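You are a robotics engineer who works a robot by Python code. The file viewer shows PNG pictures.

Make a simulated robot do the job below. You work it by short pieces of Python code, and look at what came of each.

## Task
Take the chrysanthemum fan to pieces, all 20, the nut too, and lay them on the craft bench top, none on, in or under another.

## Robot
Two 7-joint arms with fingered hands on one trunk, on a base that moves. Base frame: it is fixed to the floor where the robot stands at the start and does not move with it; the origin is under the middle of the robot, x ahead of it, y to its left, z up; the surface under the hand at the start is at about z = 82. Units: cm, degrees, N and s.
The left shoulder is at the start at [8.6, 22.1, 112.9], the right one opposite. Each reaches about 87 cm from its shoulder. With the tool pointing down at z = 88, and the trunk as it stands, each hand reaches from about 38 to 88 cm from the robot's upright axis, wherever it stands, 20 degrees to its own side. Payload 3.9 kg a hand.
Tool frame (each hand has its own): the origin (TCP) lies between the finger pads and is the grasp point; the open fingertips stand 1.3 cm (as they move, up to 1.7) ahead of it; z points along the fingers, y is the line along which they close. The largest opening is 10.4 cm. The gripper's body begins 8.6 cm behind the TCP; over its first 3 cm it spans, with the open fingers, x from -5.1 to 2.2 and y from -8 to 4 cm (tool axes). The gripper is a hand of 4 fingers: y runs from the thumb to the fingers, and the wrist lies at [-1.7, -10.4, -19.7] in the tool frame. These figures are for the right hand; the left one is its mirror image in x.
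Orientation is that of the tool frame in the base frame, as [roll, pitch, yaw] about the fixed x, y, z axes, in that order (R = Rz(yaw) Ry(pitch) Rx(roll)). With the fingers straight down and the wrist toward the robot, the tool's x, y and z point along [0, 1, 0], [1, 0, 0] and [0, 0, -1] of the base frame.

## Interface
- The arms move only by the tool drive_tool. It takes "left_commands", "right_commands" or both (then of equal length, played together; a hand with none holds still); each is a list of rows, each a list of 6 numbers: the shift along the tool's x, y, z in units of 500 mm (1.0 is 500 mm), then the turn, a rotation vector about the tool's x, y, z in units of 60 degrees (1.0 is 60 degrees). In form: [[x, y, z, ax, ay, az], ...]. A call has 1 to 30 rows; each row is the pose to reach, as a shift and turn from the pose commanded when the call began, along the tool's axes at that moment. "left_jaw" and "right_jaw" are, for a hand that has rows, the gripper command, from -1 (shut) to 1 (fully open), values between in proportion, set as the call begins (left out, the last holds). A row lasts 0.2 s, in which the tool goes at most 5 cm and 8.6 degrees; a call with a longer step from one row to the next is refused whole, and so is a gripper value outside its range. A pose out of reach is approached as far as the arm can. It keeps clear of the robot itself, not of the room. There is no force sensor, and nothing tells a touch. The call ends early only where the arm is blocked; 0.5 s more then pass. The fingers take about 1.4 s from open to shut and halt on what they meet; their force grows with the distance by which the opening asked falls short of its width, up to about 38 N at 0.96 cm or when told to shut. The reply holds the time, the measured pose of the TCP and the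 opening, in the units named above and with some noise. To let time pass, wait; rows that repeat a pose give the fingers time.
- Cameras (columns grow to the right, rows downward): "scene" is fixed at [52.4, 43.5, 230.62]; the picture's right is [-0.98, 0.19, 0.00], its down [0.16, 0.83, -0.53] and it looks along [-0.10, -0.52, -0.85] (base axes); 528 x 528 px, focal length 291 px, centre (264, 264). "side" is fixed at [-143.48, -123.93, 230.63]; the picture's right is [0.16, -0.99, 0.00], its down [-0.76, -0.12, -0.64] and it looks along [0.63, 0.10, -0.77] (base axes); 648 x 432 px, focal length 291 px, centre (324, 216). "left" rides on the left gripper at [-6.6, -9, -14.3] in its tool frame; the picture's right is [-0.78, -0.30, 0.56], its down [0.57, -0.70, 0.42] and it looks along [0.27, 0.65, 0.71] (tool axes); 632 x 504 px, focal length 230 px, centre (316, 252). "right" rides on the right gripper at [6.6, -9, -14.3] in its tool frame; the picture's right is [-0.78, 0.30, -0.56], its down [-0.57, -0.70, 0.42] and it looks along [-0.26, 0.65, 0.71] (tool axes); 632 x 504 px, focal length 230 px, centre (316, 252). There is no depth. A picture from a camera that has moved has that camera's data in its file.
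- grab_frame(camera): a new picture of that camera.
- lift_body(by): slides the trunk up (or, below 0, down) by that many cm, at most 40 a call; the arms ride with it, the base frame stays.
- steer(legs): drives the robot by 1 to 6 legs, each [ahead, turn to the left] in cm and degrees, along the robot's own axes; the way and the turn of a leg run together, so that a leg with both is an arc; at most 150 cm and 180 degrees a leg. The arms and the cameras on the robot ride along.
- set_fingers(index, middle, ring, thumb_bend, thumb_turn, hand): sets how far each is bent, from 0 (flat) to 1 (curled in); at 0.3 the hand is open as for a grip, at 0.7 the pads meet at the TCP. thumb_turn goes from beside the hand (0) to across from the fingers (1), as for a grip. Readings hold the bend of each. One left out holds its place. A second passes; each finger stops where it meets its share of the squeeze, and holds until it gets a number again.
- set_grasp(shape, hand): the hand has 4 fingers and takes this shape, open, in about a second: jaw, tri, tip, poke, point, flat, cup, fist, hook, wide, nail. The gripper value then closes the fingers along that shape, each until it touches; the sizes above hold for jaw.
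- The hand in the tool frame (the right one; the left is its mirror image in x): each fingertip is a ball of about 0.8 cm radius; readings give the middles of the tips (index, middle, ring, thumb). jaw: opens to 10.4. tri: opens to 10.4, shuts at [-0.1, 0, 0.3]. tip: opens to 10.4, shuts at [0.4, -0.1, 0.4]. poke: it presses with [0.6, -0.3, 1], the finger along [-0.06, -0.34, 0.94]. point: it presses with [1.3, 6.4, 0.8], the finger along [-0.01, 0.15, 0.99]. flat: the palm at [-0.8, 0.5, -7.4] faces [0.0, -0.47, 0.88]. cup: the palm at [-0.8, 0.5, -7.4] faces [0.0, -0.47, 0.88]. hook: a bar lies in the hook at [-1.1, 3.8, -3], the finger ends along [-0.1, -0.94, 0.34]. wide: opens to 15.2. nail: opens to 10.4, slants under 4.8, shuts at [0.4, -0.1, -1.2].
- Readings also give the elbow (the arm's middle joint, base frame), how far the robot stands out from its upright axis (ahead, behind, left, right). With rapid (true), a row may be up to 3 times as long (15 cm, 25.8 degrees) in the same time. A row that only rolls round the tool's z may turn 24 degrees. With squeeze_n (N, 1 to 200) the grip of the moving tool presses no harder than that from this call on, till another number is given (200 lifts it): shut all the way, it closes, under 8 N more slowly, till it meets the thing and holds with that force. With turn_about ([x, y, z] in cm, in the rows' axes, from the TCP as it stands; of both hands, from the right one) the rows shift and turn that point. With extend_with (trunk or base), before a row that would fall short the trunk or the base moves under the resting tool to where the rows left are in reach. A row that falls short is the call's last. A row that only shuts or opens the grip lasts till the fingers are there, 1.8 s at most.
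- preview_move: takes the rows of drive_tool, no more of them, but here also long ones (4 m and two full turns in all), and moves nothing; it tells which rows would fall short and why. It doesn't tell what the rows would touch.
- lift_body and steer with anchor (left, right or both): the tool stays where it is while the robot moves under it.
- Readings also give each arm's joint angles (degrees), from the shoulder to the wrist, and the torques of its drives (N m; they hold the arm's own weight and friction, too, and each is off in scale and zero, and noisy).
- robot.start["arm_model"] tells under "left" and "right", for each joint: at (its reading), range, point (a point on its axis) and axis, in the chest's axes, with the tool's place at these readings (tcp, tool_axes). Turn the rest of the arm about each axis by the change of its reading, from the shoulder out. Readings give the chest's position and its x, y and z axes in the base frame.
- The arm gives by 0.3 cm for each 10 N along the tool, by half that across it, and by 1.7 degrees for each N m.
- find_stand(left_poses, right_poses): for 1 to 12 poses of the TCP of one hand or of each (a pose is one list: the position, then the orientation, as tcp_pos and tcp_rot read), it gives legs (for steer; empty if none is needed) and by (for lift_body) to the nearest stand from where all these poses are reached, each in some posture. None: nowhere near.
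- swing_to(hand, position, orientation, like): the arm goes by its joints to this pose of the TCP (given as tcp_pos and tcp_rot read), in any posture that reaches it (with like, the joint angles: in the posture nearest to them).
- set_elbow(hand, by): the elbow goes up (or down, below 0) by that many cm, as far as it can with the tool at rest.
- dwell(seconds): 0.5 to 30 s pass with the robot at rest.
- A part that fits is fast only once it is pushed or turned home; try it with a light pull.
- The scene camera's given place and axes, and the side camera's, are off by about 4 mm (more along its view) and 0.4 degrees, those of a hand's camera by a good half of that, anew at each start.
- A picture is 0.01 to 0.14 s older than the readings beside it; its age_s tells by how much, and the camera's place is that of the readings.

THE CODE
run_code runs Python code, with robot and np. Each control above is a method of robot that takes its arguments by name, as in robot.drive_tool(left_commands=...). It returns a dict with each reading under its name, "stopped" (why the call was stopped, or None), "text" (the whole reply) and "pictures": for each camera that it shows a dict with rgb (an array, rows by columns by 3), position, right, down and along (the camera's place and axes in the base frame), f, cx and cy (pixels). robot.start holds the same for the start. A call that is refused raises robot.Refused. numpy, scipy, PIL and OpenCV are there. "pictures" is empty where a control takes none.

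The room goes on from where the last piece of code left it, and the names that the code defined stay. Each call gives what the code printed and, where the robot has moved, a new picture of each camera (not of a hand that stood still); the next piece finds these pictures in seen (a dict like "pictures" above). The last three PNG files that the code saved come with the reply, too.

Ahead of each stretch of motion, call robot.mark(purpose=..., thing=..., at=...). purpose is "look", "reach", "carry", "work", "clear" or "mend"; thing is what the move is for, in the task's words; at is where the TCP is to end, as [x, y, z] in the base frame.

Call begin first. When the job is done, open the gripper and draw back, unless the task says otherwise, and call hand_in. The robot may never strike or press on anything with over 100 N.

Request:
begin()

```text
The code runs in /workdir/runs/start0.
clock: 0.0
left_tcp_pos: [52.71, 24.74, 113.5]
left_tcp_rot: [180.0, -0.1, 90.0]
left_gripper_width: 10.36
left_shape: jaw
left_bend: [0.3, 0.3, 0.3, 0.3, 0.98]
left_fingertips: [[-1.17, 5.97, 0.3], [1.1, 6.02, 0.36], [3.46, 5.99, 0.04], [0.0, -6.04, 0.1]]
left_joint angles: [49.0, 68.9, -10.2, 125.3, 70.7, -104.6, 50.3]
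left_joint torques: [12.82, 7.47, 6.74, -1.19, -1.24, 0.52, -0.09]
left_elbow: [24.18, 46.53, 110.11]
right_tcp_pos: [55.98, -17.45, 108.45]
right_tcp_rot: [180.0, 0.0, 90.0]
right_gripper_width: 10.37
right_shape: jaw
right_bend: [0.3, 0.3, 0.3, 0.3, 0.98]
right_fingertips: [[1.17, 5.9, 0.31], [-1.07, 5.95, 0.38], [-3.54, 5.87, 0.03], [0.03, -6.0, 0.14]]
right_joint angles: [64.7, 69.2, -31.0, 104.2, -110.6, 91.7, -138.0]
right_joint torques: [12.54, 7.49, 8.32, -1.21, 0.56, -0.43, 0.12]
right_elbow: [27.21, -44.65, 114.23]
trunk travel left (down, up): [-57.5, 36.5]
robot x, y, heading: [-0.28, -0.12, 0.3]
stands out: [63.7, 23.5, 54.2, 52.3]
chest position: [0.02, -0.04, 112.21]
chest axes: [[1.0, 0.0, -0.0002], [0.0, 1.0, 0.0], [0.0002, 0.0, 1.0]]
at 0 s; pictures: scene, right, left, side
```

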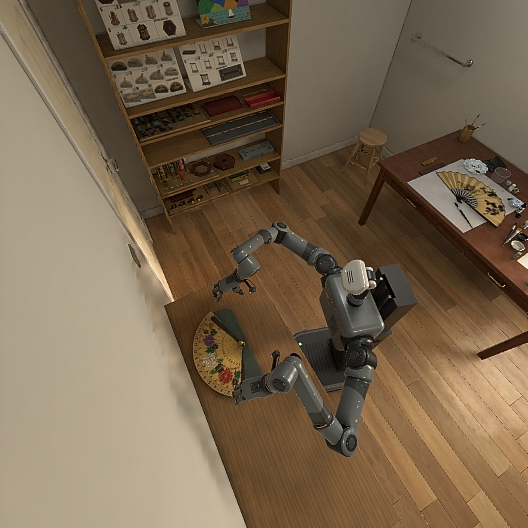

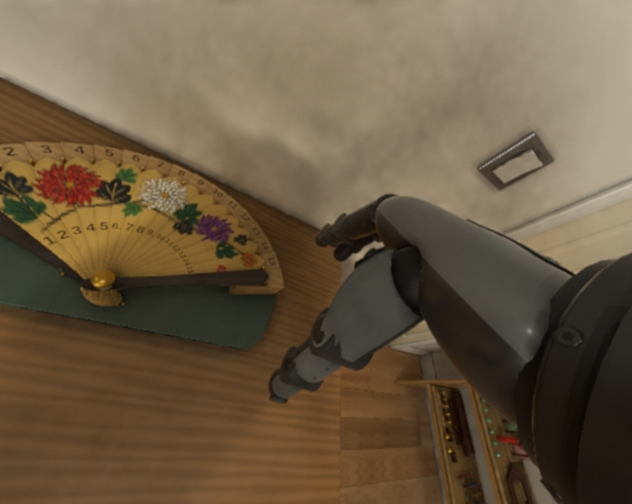

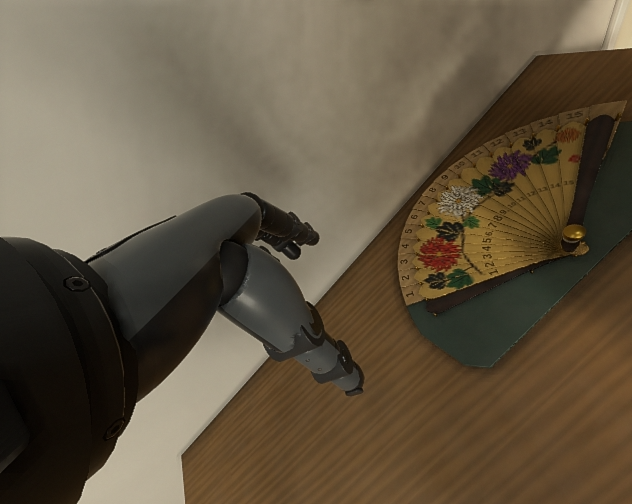

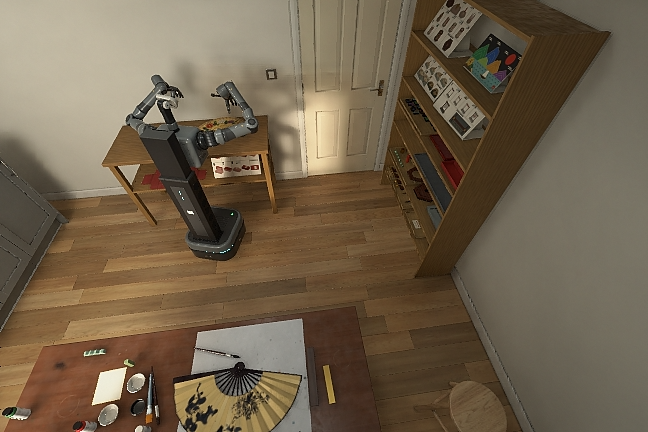

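```python
from PIL import Image
import numpy as np, cv2
S=robot.start
print(S.keys())
for k,v in S['pictures'].items():
    print(k,{a:(b if a!='rgb' else b.shape) for a,b in v.items()})
def crop(p,box,s,name):
    im=Image.fromarray(p['rgb'] if isinstance(p,dict) else p).crop(box)
    im=im.resize((int(im.width*s),int(im.height*s)),Image.LANCZOS); im.save(name); return im
P=S['pictures']
crop(P['scene'],(150,270,330,450),6,'a.png')
crop(P['right'],(0,110,320,370),4,'b.png')
crop(P['left'],(370,70,632,390),4,'c.png')
print(S['arm_model'])
print(S['text'])
```

```text
dict_keys(['stopped', 'text', 'clock', 'left_tcp_pos', 'left_tcp_rot', 'left_gripper_width', 'left_shape', 'left_bend', 'left_fingertips', 'left_joint angles', 'left_joint torques', 'left_elbow', 'right_tcp_pos', 'right_tcp_rot', 'right_gripper_width', 'right_shape', 'right_bend', 'right_fingertips', 'right_joint angles', 'right_joint torques', 'right_elbow', 'trunk travel left (down, up)', 'robot x, y, heading', 'stands out', 'chest position', 'chest axes', 'pictures', 'arm_model'])
scene {'position': array([ 52.4 ,  43.5 , 230.62]), 'right': array([-0.9821,  0.1882,  0.    ]), 'down': array([ 0.1596,  0.8325, -0.5306]), 'along': array([-0.0999, -0.5211, -0.8476]), 'f': 290.8, 'cx': 264.0, 'cy': 264.0, 'age_s': 0.022, 'rgb': (528, 528, 3)}
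right {'position': array([ 46.96, -10.96, 122.7 ]), 'right': array([ 0.2969, -0.7755,  0.5571]), 'down': array([-0.7012, -0.5732, -0.4241]), 'along': array([ 0.6482, -0.2647, -0.714 ]), 'f': 229.8, 'cx': 316.0, 'cy': 252.0, 'age_s': 0.04, 'rgb': (504, 632, 3)}
left {'position': array([ 43.66,  18.45, 127.97]), 'right': array([-0.2968, -0.7753, -0.5577]), 'down': array([-0.7008,  0.5735, -0.4243]), 'along': array([ 0.6488,  0.2649, -0.7135]), 'f': 229.8, 'cx': 316.0, 'cy': 252.0, 'age_s': 0.027, 'rgb': (504, 632, 3)}
side {'position': array([-143.48, -123.93,  230.63]), 'right': array([ 0.1591, -0.9873,  0.    ]), 'down': array([-0.7604, -0.1225, -0.6378]), 'along': array([ 0.6297,  0.1015, -0.7702]), 'f': 290.8, 'cx': 324.0, 'cy': 216.0, 'age_s': 0.029, 'rgb': (432, 648, 3)}
{'left': {'at': [49.04, 68.93, -10.17, 125.3, 70.72, -104.58, 50.32], 'range': [[-66.0, 170.0], [-23.0, 147.0], [-147.0, 147.0], [2.0, 144.0], [-164.0, 164.0], [-115.0, 115.0], [-172.0, 172.0]], 'point': [[6.98, 15.35, 0.01], [8.53, 22.09, 0.68], [12.59, 29.64, -0.67], [24.29, 46.37, -2.06], [30.44, 39.84, 4.83], [42.15, 26.5, 20.94], [45.46, 26.5, 16.55]], 'axis': [[0.0001, -0.9553, -0.2955], [0.6554, -0.2232, 0.7215], [-0.4676, -0.8701, 0.1557], [0.468, -0.3931, -0.7915], [-0.3418, 0.7454, -0.5723], [-0.6148, -0.638, -0.4638], [-0.6019, -0.0005, 0.7986]], 'slides': [False, False, False, False, False, False, False], 'tcp': [52.59, 24.83, 1.29], 'tool_axes': [[0.0003, 1.0, 0.0009], [1.0, -0.0003, 0.0001], [0.0001, 0.0009, -1.0]]}, 'right': {'at': [64.66, 69.25, -30.96, 104.22, -110.61, 91.71, -137.97], 'range': [[-66.0, 170.0], [-23.0, 147.0], [-147.0, 147.0], [2.0, 144.0], [-164.0, 164.0], [-115.0, 115.0], [-172.0, 172.0]], 'point': [[6.98, -15.36, 0.01], [8.84, -21.96, 1.13], [13.66, -29.17, 0.97],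 [27.09, -44.57, 2.04], [35.5, -39.31, 7.47], [45.52, -19.23, 15.91], [48.83, -19.23, 11.52]], 'axis': [[-0.0001, -0.9553, 0.2955], [-0.4279, -0.2671, -0.8635], [0.5557, -0.8312, -0.0183], [-0.3912, -0.2808, 0.8764], [0.5747, 0.6693, 0.471], [-0.5351, 0.7427, -0.4025], [0.6017, 0.0007, -0.7987]], 'slides': [False, False, False, False, False, False, False], 'tcp': [55.97, -17.54, -3.75], 'tool_axes': [[-0.0006, 1.0, 0.0005], [1.0, 0.0006, -0.0001], [-0.0001, 0.0005, -1.0]]}}
clock: 0.0
left_tcp_pos: [52.71, 24.74, 113.5]
left_tcp_rot: [180.0, -0.1, 90.0]
left_gripper_width: 10.36
left_shape: jaw
left_bend: [0.3, 0.3, 0.3, 0.3, 0.98]
left_fingertips: [[-1.17, 5.97, 0.3], [1.1, 6.02, 0.36], [3.46, 5.99, 0.04], [0.0, -6.04, 0.1]]
left_joint angles: [49.0, 68.9, -10.2, 125.3, 70.7, -104.6, 50.3]
left_joint torques: [12.82, 7.47, 6.74, -1.19, -1.24, 0.52, -0.09]
left_elbow: [24.18, 46.53, 110.11]
right_tcp_pos: [55.98, -17.45, 108.45]
right_tcp_rot: [180.0, 0.0, 90.0]
right_gripper_width: 10.37
right_shape: jaw
right_bend: [0.3, 0.3, 0.3, 0.3, 0.98]
right_fingertips: [[1.17, 5.9, 0.31], [-1.07, 5.95, 0.38], [-3.54, 5.87, 0.03], [0.03, -6.0, 0.14]]
right_joint angles: [64.7, 69.2, -31.0, 104.2, -110.6, 91.7, -138.0]
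right_joint torques: [12.54, 7.49, 8.32, -1.21, 0.56, -0.43, 0.12]
right_elbow: [27.21, -44.65, 114.23]
trunk travel left (down, up): [-57.5, 36.5]
robot x, y, heading: [-0.28, -0.12, 0.3]
stands out: [63.7, 23.5, 54.2, 52.3]
chest position: [0.02, -0.04, 112.21]
chest axes: [[1.0, 0.0, -0.0002], [0.0, 1.0, 0.0], [0.0002, 0.0, 1.0]]
at 0 s; pictures: a.png, b.png, c.png
```

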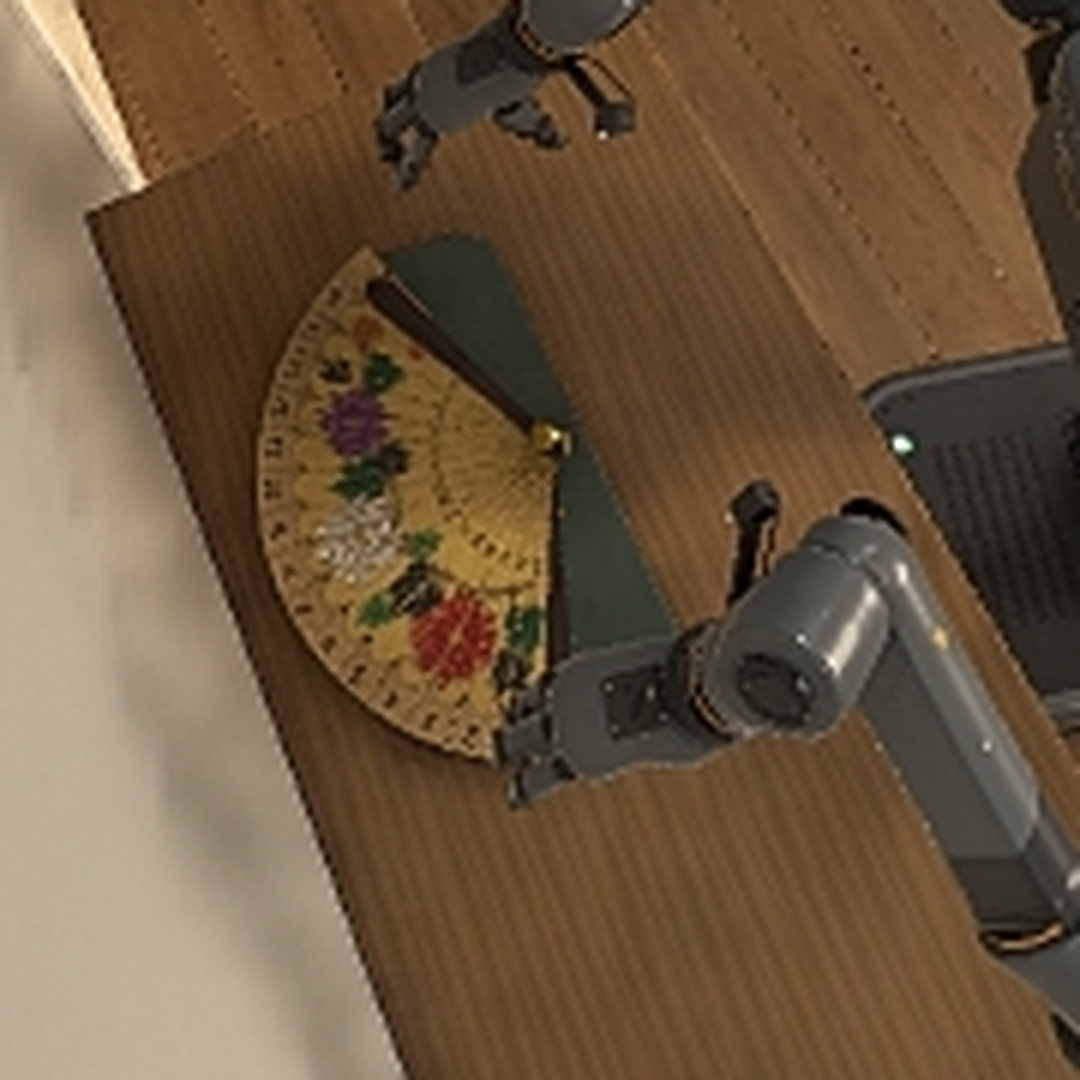

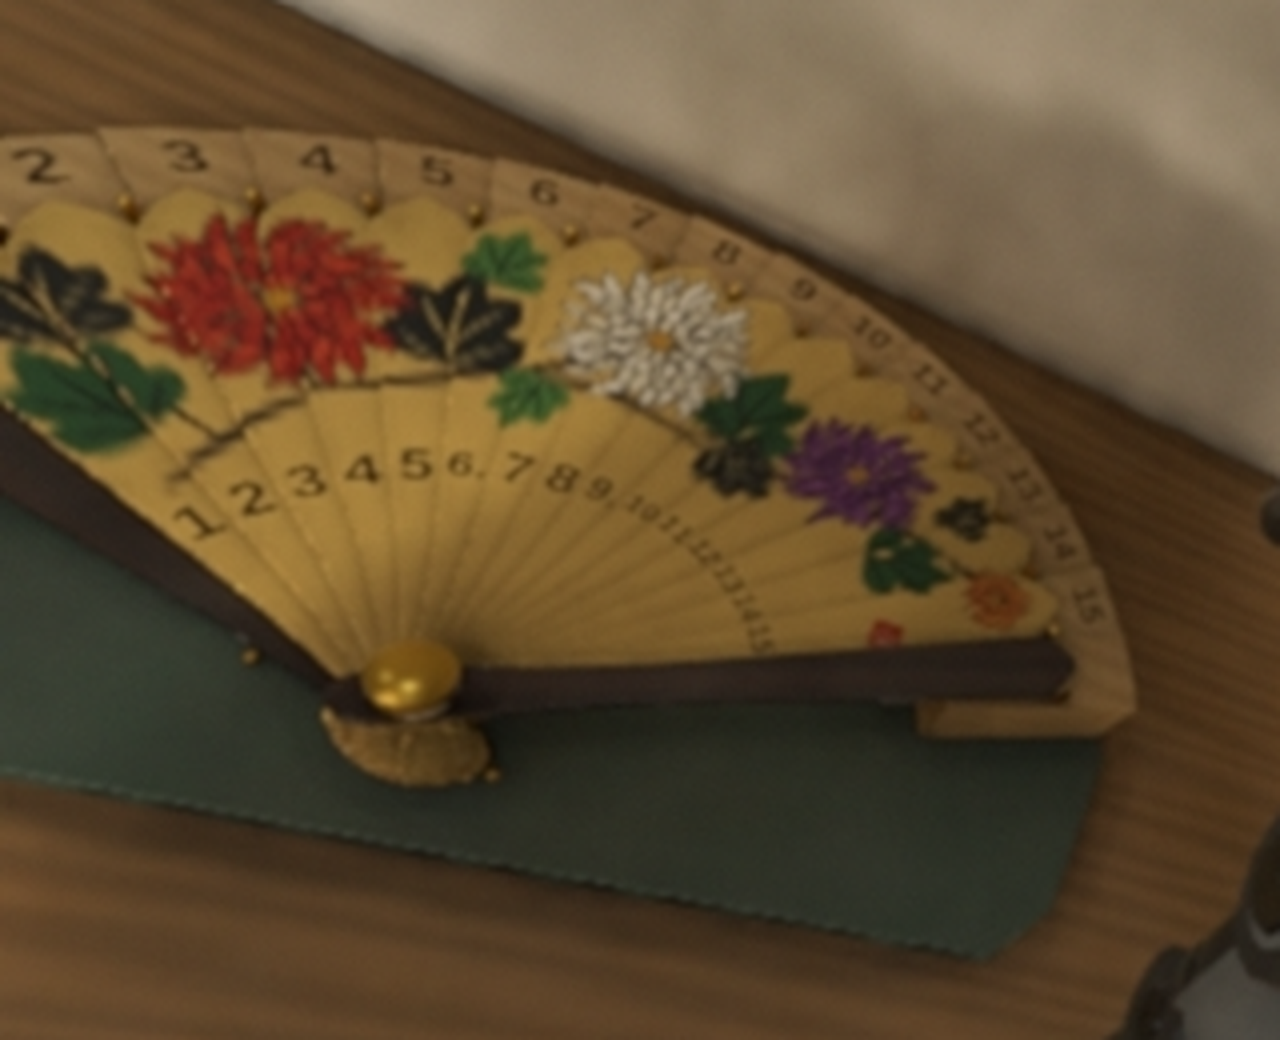

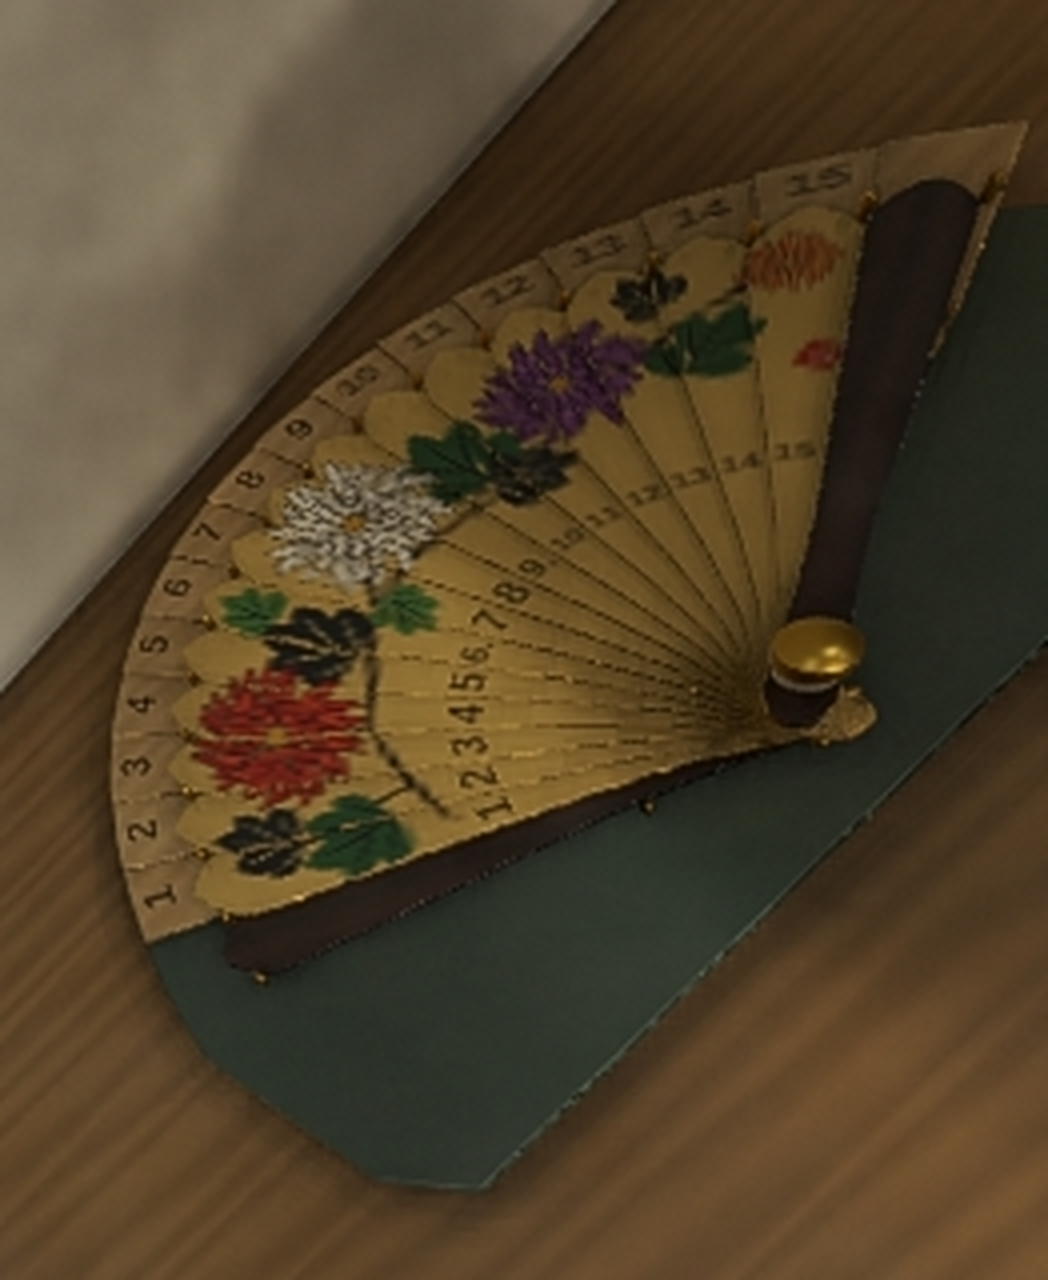

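```python
from scipy.spatial.transform import Rotation as Rot
def ray(p,u,v):
    d=np.array(p['along'])+np.array(p['right'])*(u-p['cx'])/p['f']+np.array(p['down'])*(v-p['cy'])/p['f']
    return np.array(p['position'],float),d/np.linalg.norm(d)
def onz(p,u,v,z):
    o,d=ray(p,u,v); return o+d*(z-o[2])/d[2]
def proj(p,X):
    X=np.asarray(X,float)-np.array(p['position'])
    z=X@np.array(p['along'])
    return np.stack([p['cx']+p['f']*(X@np.array(p['right']))/z,p['cy']+p['f']*(X@np.array(p['down']))/z],-1)
def tri(*obs):
    A=np.zeros((3,3));b=np.zeros(3);R=[]
    for p,u,v in obs:
        o,d=ray(p,u,v);M=np.eye(3)-np.outer(d,d);A+=M;b+=M@o;R.append((o,M))
    X=np.linalg.solve(A,b)
    return X.round(2),[round(float(np.linalg.norm(M@(X-o))),2) for o,M in R]
from PIL import ImageDraw
def top(p,x0,x1,y0,y1,z,s=20,name=None,grid=5,gain=1.0):
    # picture: up = +x, left = +y
    H=int((x1-x0)*s);W=int((y1-y0)*s)
    xs=x1-(np.arange(H)+.5)/s; ys=y1-(np.arange(W)+.5)/s
    X,Y=np.meshgrid(xs,ys,indexing='ij')
    Z=z(X,Y) if callable(z) else np.full_like(X,z)
    pts=np.stack([X,Y,Z],-1)
    uv=proj(p,pts).astype(np.float32)-0.5
    dep=(pts-np.array(p['position']))@np.array(p['along'])
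    im=cv2.remap(p['rgb'],uv[...,0],uv[...,1],cv2.INTER_CUBIC)
    im[dep<0]=0
    im=np.clip(im*gain,0,255).astype(np.uint8)
    im=Image.fromarray(im)
    if grid:
        d=ImageDraw.Draw(im,'RGBA')
        for x in np.arange(np.ceil(x0/grid)*grid,x1,grid):
            d.line([(0,(x1-x)*s),(W,(x1-x)*s)],fill=(255,255,255,60)); d.text((2,(x1-x)*s),f'{x:g}',fill=(255,255,0,255))
        for y in np.arange(np.ceil(y0/grid)*grid,y1,grid):
            d.line([((y1-y)*s,0),((y1-y)*s,H)],fill=(255,255,255,60)); d.text(((y1-y)*s+2,2),f'{y:g}',fill=(255,255,0,255))
    if name: im.save(name)
    return im
R_=lambda u,v:(P['right'],u/4,110+v/4)
L_=lambda u,v:(P['left'],370+u/4,70+v/4)
S_=lambda u,v:(P['scene'],150+u/6,270+v/6)
print('nut',tri(R_(412,675),L_(818,648)),tri(R_(412,675),L_(818,648),S_(548,438)))
print('white',tri(R_(660,340),L_(354,522)))
print('red',tri(R_(280,298),L_(275,737)))
print('purple',tri(R_(858,474),L_(560,381)))
print('orange',tri(R_(995,600),L_(795,260)))
print('jigcorner',tri(R_(1137,712),L_(1028,122)))
print('pin',tri(R_(250,655),L_(648,806)))
print('pin 2/3',tri(R_(128,207),L_(188,792)))
print('pin 5/6',tri(R_(476,212),L_(207,622)))
print('table corner', tri((P['left'],536,55),S_(86,214)))
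top(P['left'],35,90,-35,40,82,16,'a.png',gain=1.5)
top(P['right'],35,90,-35,40,82,16,'b.png',gain=1.5)
top(P['scene'],20,100,-50,110,82,8,'c.png',grid=10,gain=1.3)
```

```text
nut (array([54.62, -0.91, 89.55]), [0.11, 0.11]) (array([54.9 , -0.85, 89.15]), [0.3, 0.25, 0.4])
white (array([70.51,  3.55, 86.2 ]), [0.07, 0.07])
red (array([64.06, 12.38, 85.01]), [0.05, 0.05])
purple (array([69.92, -5.66, 87.17]), [0.12, 0.12])
orange (array([ 68.01, -13.21,  87.94]), [0.11, 0.11])
jigcorner (array([ 67.67, -21.18,  87.37]), [0.19, 0.19])
pin (array([54.23,  4.17, 84.15]), [0.11, 0.11])
pin 2/3 (array([63.89, 16.9 , 85.26]), [0.06, 0.06])
pin 5/6 (array([70.69, 11.25, 86.01]), [0.02, 0.02])
table corner (array([ 94.07, -31.81,  81.9 ]), [0.25, 0.25])
at 0 s; pictures: a.png, b.png, c.png
```

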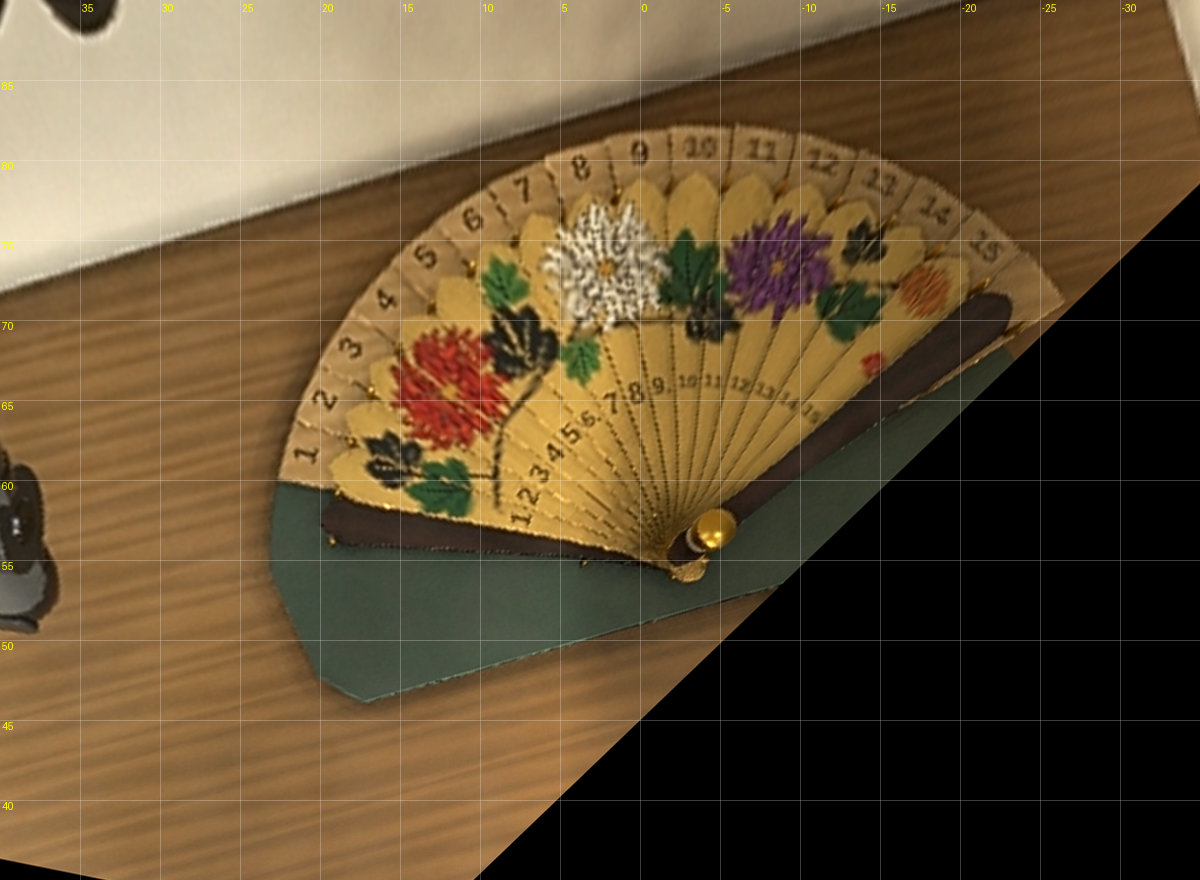

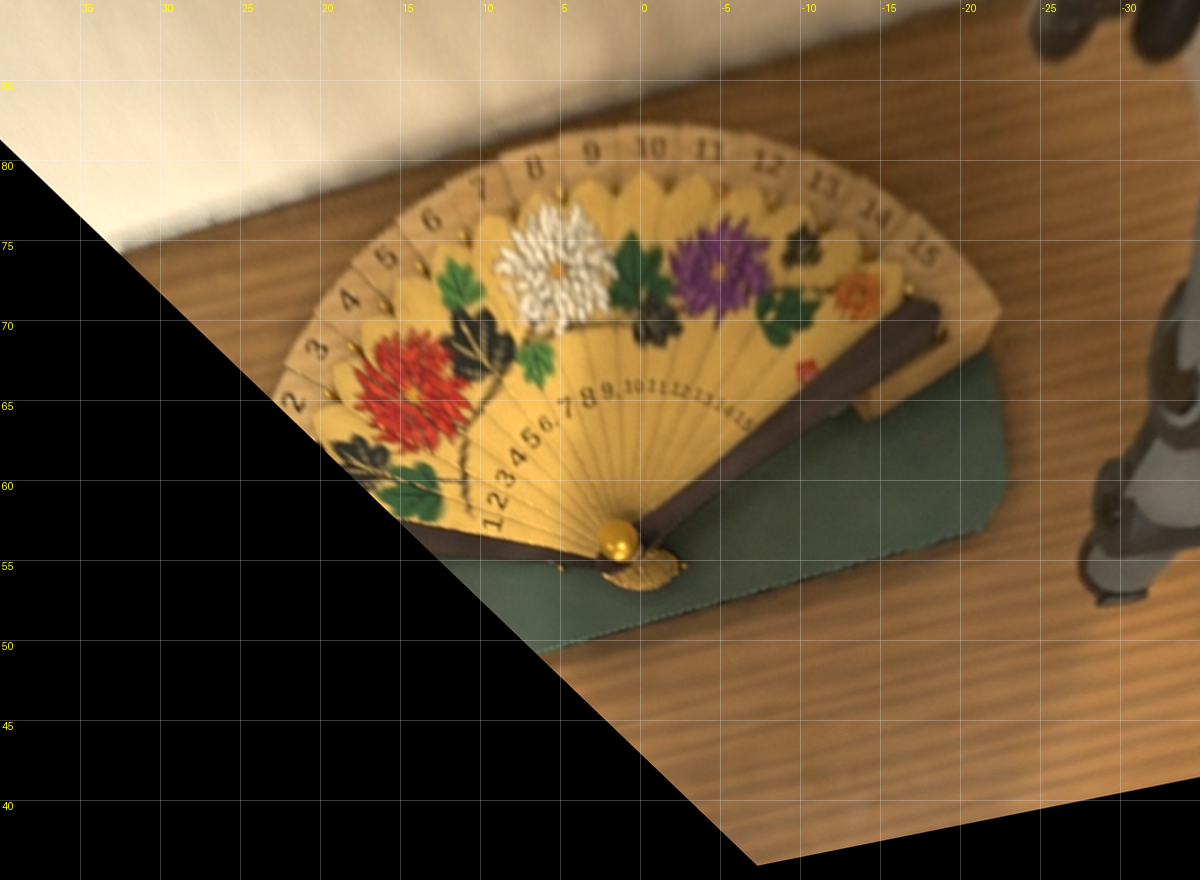

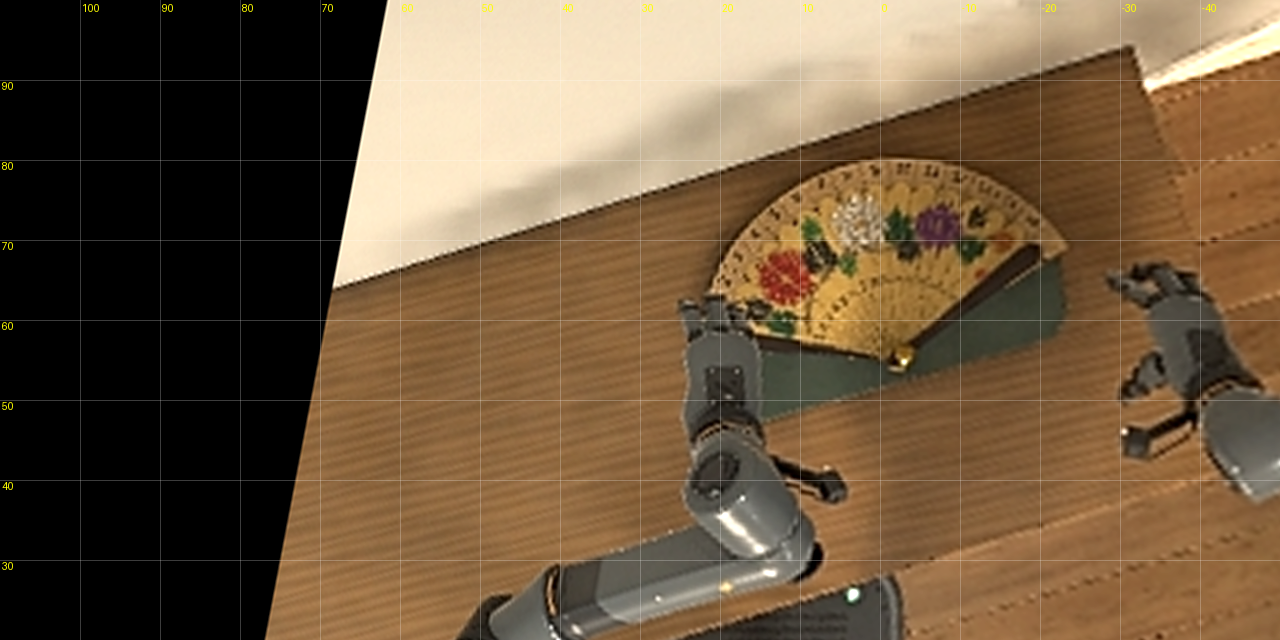

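```python
a=top(P['side'],-10,110,-60,130,82,6,None,grid=10,gain=1.3)
b=top(P['left'],-10,110,-60,130,82,6,None,grid=10,gain=1.5)
c=Image.new('RGB',(a.width,a.height*2));c.paste(a,(0,0));c.paste(b,(0,a.height));c.save('a.png')
crop(P['side'],(90,90,300,240),6,'b.png')
a=crop(np.clip(P['left']['rgb']*1.6,0,255).astype(np.uint8),(545,205,605,270),12,'t.png')
b=crop(np.clip(P['right']['rgb']*1.5,0,255).astype(np.uint8),(72,255,132,320),12,'t.png')
c=Image.new('RGB',(a.width*2,a.height));c.paste(a,(0,0));c.paste(b,(a.width,0));c.save('c.png')
import os; os.remove('t.png')
print(onz(P['left'],182,456,82))
```

```text
[55.66383174 92.13220515 82.        ]
at 0 s; pictures: a.png, b.png, c.png
```

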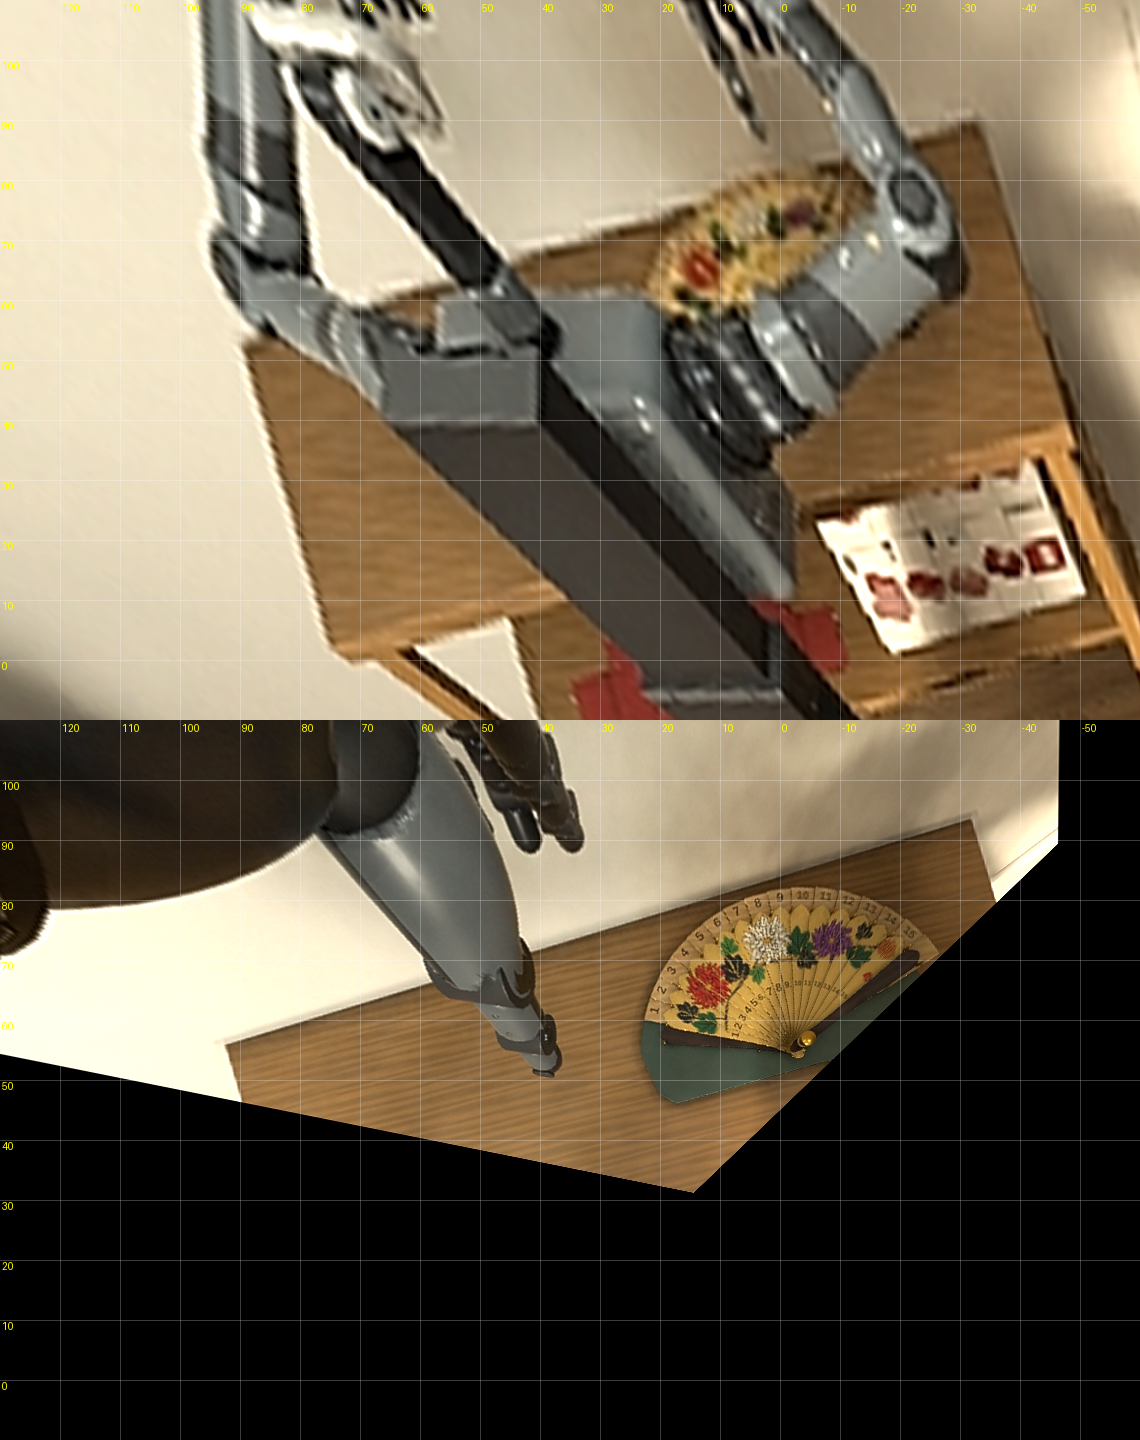

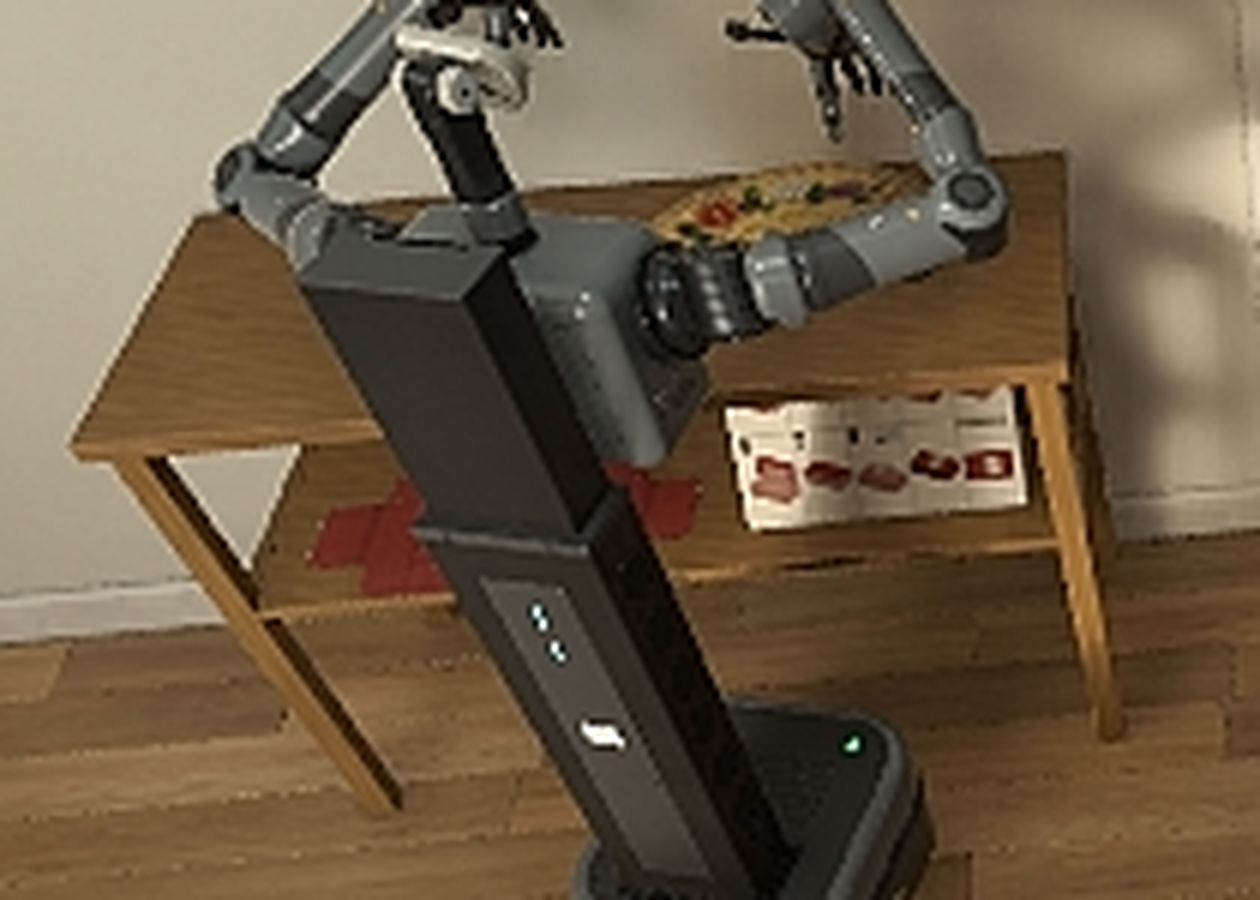

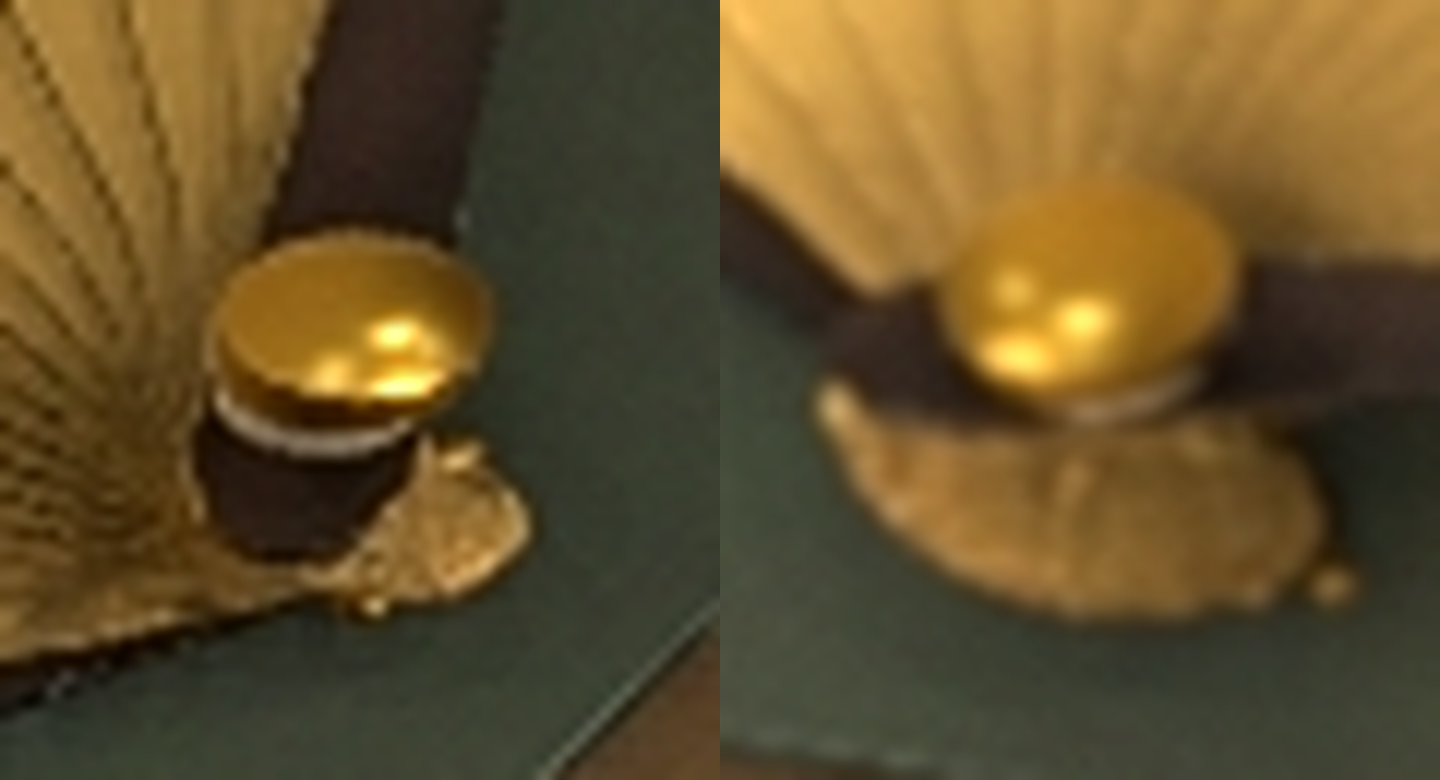

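```python
import time
r=robot.grab_frame(camera='left')
print(r.keys()); print(r['text'])
def avg(cam,n=6):
    ps=[robot.grab_frame(camera=cam)['pictures'][cam] for _ in range(n)]
    q=dict(ps[0]); q['rgb']=np.mean([p['rgb'].astype(float) for p in ps],0).round().astype(np.uint8)
    for k in('position','right','down','along'): q[k]=np.mean([p[k] for p in ps],0)
    q['sd']=np.std([p['position'] for p in ps],0)
    return q
t=time.time();L0=avg('left',8);R0=avg('right',8);print(time.time()-t,L0['position'],L0['sd'],R0['position'],R0['sd'])
def RT(psi): # tool straight down, tool y heading psi
    return Rot.from_euler('xyz',[180,0,90+psi],degrees=True)
CMD={h:(np.array(S[h+'_tcp_pos'],float),RT(0)) for h in('left','right')}
def rel(h,p,R):
    p0,R0_=CMD[h]
    return list(R0_.inv().apply(np.array(p)-p0)/50)+list(np.degrees((R0_.inv()*R).as_rotvec())/60)
for seq in ([0,-30,-60,-75,-90,-105,-120,-135,-150],[0,30,60,90,120,135,150,165,179]):
    rows=[rel('right',[54.6,-0.9,90],RT(a)) for a in seq]
    print(seq, robot.preview_move(right_commands=rows)['text'])
```

```text
dict_keys(['stopped', 'text', 'taken', 'pictures'])
taken
7.1182849407196045 [ 43.66  18.45 127.97] [0.00000000e+00 0.00000000e+00 1.42108547e-14] [ 46.96 -10.96 122.7 ] [7.10542736e-15 0.00000000e+00 1.42108547e-14]
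[0, -30, -60, -75, -90, -105, -120, -135, -150] every row is in reach
right fingertips at the last pose, as now bent (base frame): [[50.1, -5.0, 89.7], [48.8, -3.0, 89.6], [47.7, -0.9, 90.0], [59.8, 2.0, 89.9]]
[0, 30, 60, 90, 120, 135, 150, 165, 179] right hand would fall short: row 3, 4, 5, 6, 7, 8, 9 (row 3: joint 7 at its end (1 is at the shoulder); short by 0.0 cm and 11.0 degrees; another posture of the arm reaches the last pose; with extend_with the robot looks for a place from which the rows are in reach)
right fingertips at the last pose, as now bent (base frame): [[48.7, -2.1, 89.7], [48.6, 0.2, 89.6], [48.8, 2.6, 90.0], [60.6, -1.1, 89.9]]
at 0 s; pictures: scene, side
```

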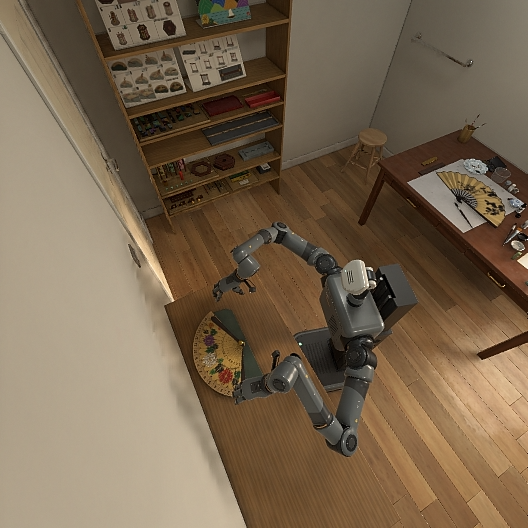

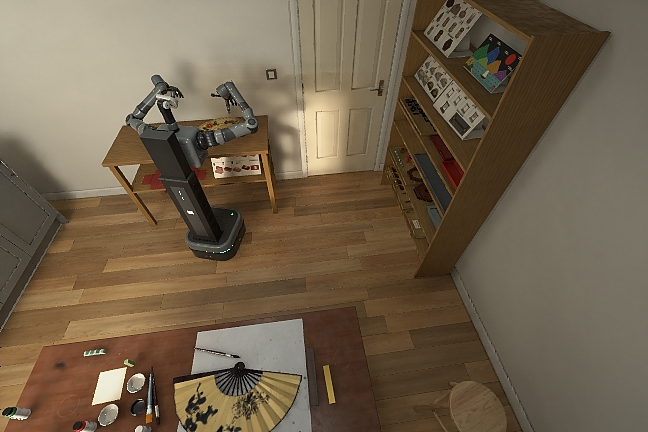

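```python
for seq in ([0,-30,-60,-90,-120,-150,-180,-200,-220,-240],[0,30,60,90,120,135,150,165,179]):
    rows=[rel('left',[54.6,-0.9,90],RT(a)) for a in seq]
    print('L',seq, robot.preview_move(left_commands=rows)['text'])
seq=[0,-30,-60,-90,-120,-150,-165,-179,-195,-210,-225,-240]
rows=[rel('right',[54.6,-0.9,90],RT(a)) for a in seq]
r=robot.preview_move(right_commands=rows);print('R',seq, r)
AM=S['arm_model']
def fk(h,q,chest=np.array([0.02,-0.04,112.21]),all_=False):
    m=AM[h];R=np.eye(3);t=np.zeros(3);pts=[];axs=[]
    for i in range(7):
        a=np.array(m['axis'][i]);a=a/np.linalg.norm(a);p=np.array(m['point'][i])
        pts.append(R@p+t+chest);axs.append(R@a)
        Ri=Rot.from_rotvec(a*np.radians(q[i]-m['at'][i])).as_matrix()
        t=R@(p-Ri@p)+t;R=R@Ri
    pos=R@np.array(m['tcp'])+t+chest; Rt=R@np.array(m['tool_axes']).T
    return (pos,Rt,np.array(pts),np.array(axs)) if all_ else (pos,Rt)
print(fk('right',AM['right']['at']))
def ik(h,p,R,q0,chest=np.array([0.02,-0.04,112.21]),it=60):
    q=np.array(q0,float);lo,hi=np.array(AM[h]['range']).T
    for _ in range(it):
        pos,Rt,pts,axs=fk(h,q,chest,True)
        e=np.r_[(np.array(p)-pos)/30,Rot.from_matrix(R.as_matrix()@Rt.T).as_rotvec()]
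        if np.linalg.norm(e)<1e-4:break
        J=np.vstack([np.cross(axs,pos-pts).T/30,axs.T])
        dq=J.T@np.linalg.solve(J@J.T+1e-3*np.eye(6),e)
        free=~(((q<=lo)&(dq<0))|((q>=hi)&(dq>0)))
        J2=J*free;dq=J2.T@np.linalg.solve(J2@J2.T+1e-3*np.eye(6),e)
        q=np.clip(q+np.clip(np.degrees(dq),-10,10),lo,hi)
    return q,np.linalg.norm(e),pts
for h in('right','left'):
  for sgn in(1,-1):
    q=AM[h]['at']
    for a in range(0,211,30):
        q,e,pts=ik(h,[54.6,-0.9,90],RT(sgn*a),q);print(h,sgn*a,q.round(0),round(e,3),'elbow',pts[3].round(0))
```

```text
L [0, -30, -60, -90, -120, -150, -180, -200, -220, -240] left hand would fall short: row 8, 9, 10 (row 8: the arm would meet the other arm; short by 0.0 cm and 62.0 degrees; another posture of the arm reaches the last pose; with extend_with the robot looks for a place from which the rows are in reach)
left fingertips at the last pose, as now bent (base frame): [[52.6, 4.9, 89.7], [50.5, 3.8, 89.6], [48.5, 2.6, 90.0], [57.5, -6.0, 89.9]]
L [0, 30, 60, 90, 120, 135, 150, 165, 179] left hand would fall short: row 5, 6, 7, 8, 9 (row 5: the arm would meet the other arm; short by 0.0 cm and 22.0 degrees; another posture of the arm reaches the last pose; with extend_with the robot looks for a place from which the rows are in reach)
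left fingertips at the last pose, as now bent (base frame): [[48.6, 0.5, 89.7], [48.5, -1.8, 89.6], [48.4, -4.2, 90.0], [60.5, -0.9, 89.9]]
R [0, -30, -60, -90, -120, -150, -165, -179, -195, -210, -225, -240] {'stopped': None, 'text': 'right hand would fall short: row 9, 10, 11, 12 (row 9: joint 7 at its end (1 is at the shoulder); short by 0.2 cm and 115.0 degrees; another posture of the arm reaches the last pose; with extend_with the robot looks for a place from which the rows are in reach)\nright fingertips at the last pose, as now bent (base frame): [[50.6, 3.5, 89.7], [52.5, 4.7, 89.6], [54.7, 5.9, 90.0], [57.6, -6.2, 89.9]]', 'right hand would fall short': 'row 9, 10, 11, 12 (row 9: joint 7 at its end (1 is at the shoulder); short by 0.2 cm and 115.0 degrees; another posture of the arm reaches the last pose; with extend_with the robot looks for a place from which the rows are in reach)', 'right fingertips at the last pose, as now bent (base frame)': [[50.6, 3.5, 89.7], [52.5, 4.7, 89.6], [54.7, 5.9, 90.0], [57.6, -6.2, 89.9]], 'pictures': {}}
(array([ 55.99, -17.58, 108.46]), array([[-6.e-04,  1.e+00, -1.e-04],
       [ 1.e+00,  6.e-04,  5.e-04],
       [ 5.e-04, -1.e-04, -1.e+00]]))
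right 0 [  64.   44.  -54.  105. -136.   87. -114.] 0.0 elbow [ 34. -35. 107.]
right 30 [  63.   52.  -55.  103. -119.   65. -146.] 0.0 elbow [ 32. -39. 108.]
right 60 [  71.   62.  -66.  102.  -83.   46. -172.] 0.355 elbow [ 32. -39. 107.]
right 90 [  71.   62.  -66.  102.  -83.   46. -172.] 0.86 elbow [ 32. -39. 107.]
right 120 [  71.   62.  -66.  102.  -83.   46. -172.] 1.37 elbow [ 32. -39. 107.]
right 150 [  71.   62.  -66.  102.  -83.   46. -172.] 1.887 elbow [ 32. -39. 107.]
right 180 [  71.   62.  -66.  102.  -83.   46. -172.] 2.405 elbow [ 32. -39. 107.]
right 210 [  71.   62.  -66.  102.  -83.   46. -172.] 2.925 elbow [ 32. -39. 107.]
right 0 [  64.   44.  -54.  105. -136.   87. -114.] 0.0 elbow [ 34. -35. 107.]
right -30 [  65.   32.  -52.   98. -145.  109.  -91.] 0.0 elbow [ 36. -30. 105.]
right -60 [  81.   28.  -68.   82. -127.  115.  -59.] 0.0 elbow [ 38. -25. 111.]
right -90 [  92.   22.  -82.   64. -103.  115.  -34.] 0.0 elbow [ 38. -21. 115.]
right -120 [ 96.  16. -93.  47. -80. 115. -14.] 0.0 elbow [ 38. -18. 116.]
right -150 [  96.   14. -103.   36.  -58.  114.    6.] 0.0 elbow [ 38. -17. 115.]
right -180 [ 92.  20. -99.  38. -47. 108.  33.] 0.0 elbow [ 38. -20. 114.]
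right -210 [ 90.  31. -97.  51. -39.  92.  60.] 0.0 elbow [ 38. -26. 115.]
left 0 [ 55.  35. -59. 116.  30. -95.  78.] 0.0 elbow [ 33.  33. 100.]
left 30 [  57.   24.  -60.  107.   27. -115.  102.] 0.0 elbow [ 34.  27. 100.]
left 60 [  83.   27.  -79.   99.   65. -114.  145.] 0.0 elbow [ 38.  25. 112.]
left 90 [  93.   21.  -85.   84.   88. -115.  169.] 0.0 elbow [ 38.  20. 115.]
left 120 [ 122.    2. -129.   60.  149.  -95.  172.] 0.0 elbow [ 33.   8. 125.]
left 150 [ 100.  -11. -147.   13.  164. -115.  172.] 0.238 elbow [ 34.   6. 112.]
left 180 [  91.   -4. -138.    2.  164. -115.  172.] 0.626 elbow [ 35.  10. 109.]
left 210 [  86.    6. -125.    2.  164. -115.  172.] 1.014 elbow [ 37.  15. 108.]
left 0 [ 55.  35. -59. 116.  30. -95.  78.] 0.0 elbow [ 33.  33. 100.]
left -30 [ 55.  45. -59. 119.  44. -73.  51.] 0.0 elbow [ 32.  37. 103.]
left -60 [ 62.  52. -61. 114.  70. -57.  15.] 0.0 elbow [ 32.  39. 107.]
left -90 [ 65.  47. -57. 102.  96. -64. -29.] 0.0 elbow [ 33.  36. 108.]
left -120 [ 67.  36. -52.  85. 107. -84. -62.] 0.0 elbow [ 36.  31. 107.]
left -150 [  74.   25.  -54.   68.  110. -103.  -90.] 0.0 elbow [ 37.  25. 108.]
left -180 [  83.   17.  -63.   56.  111. -115. -119.] 0.0 elbow [ 38.  20. 111.]
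left -210 [  95.   14.  -84.   55.  118. -115. -149.] 0.0 elbow [ 38.  16. 116.]
at 0 s; pictures: scene, side
```

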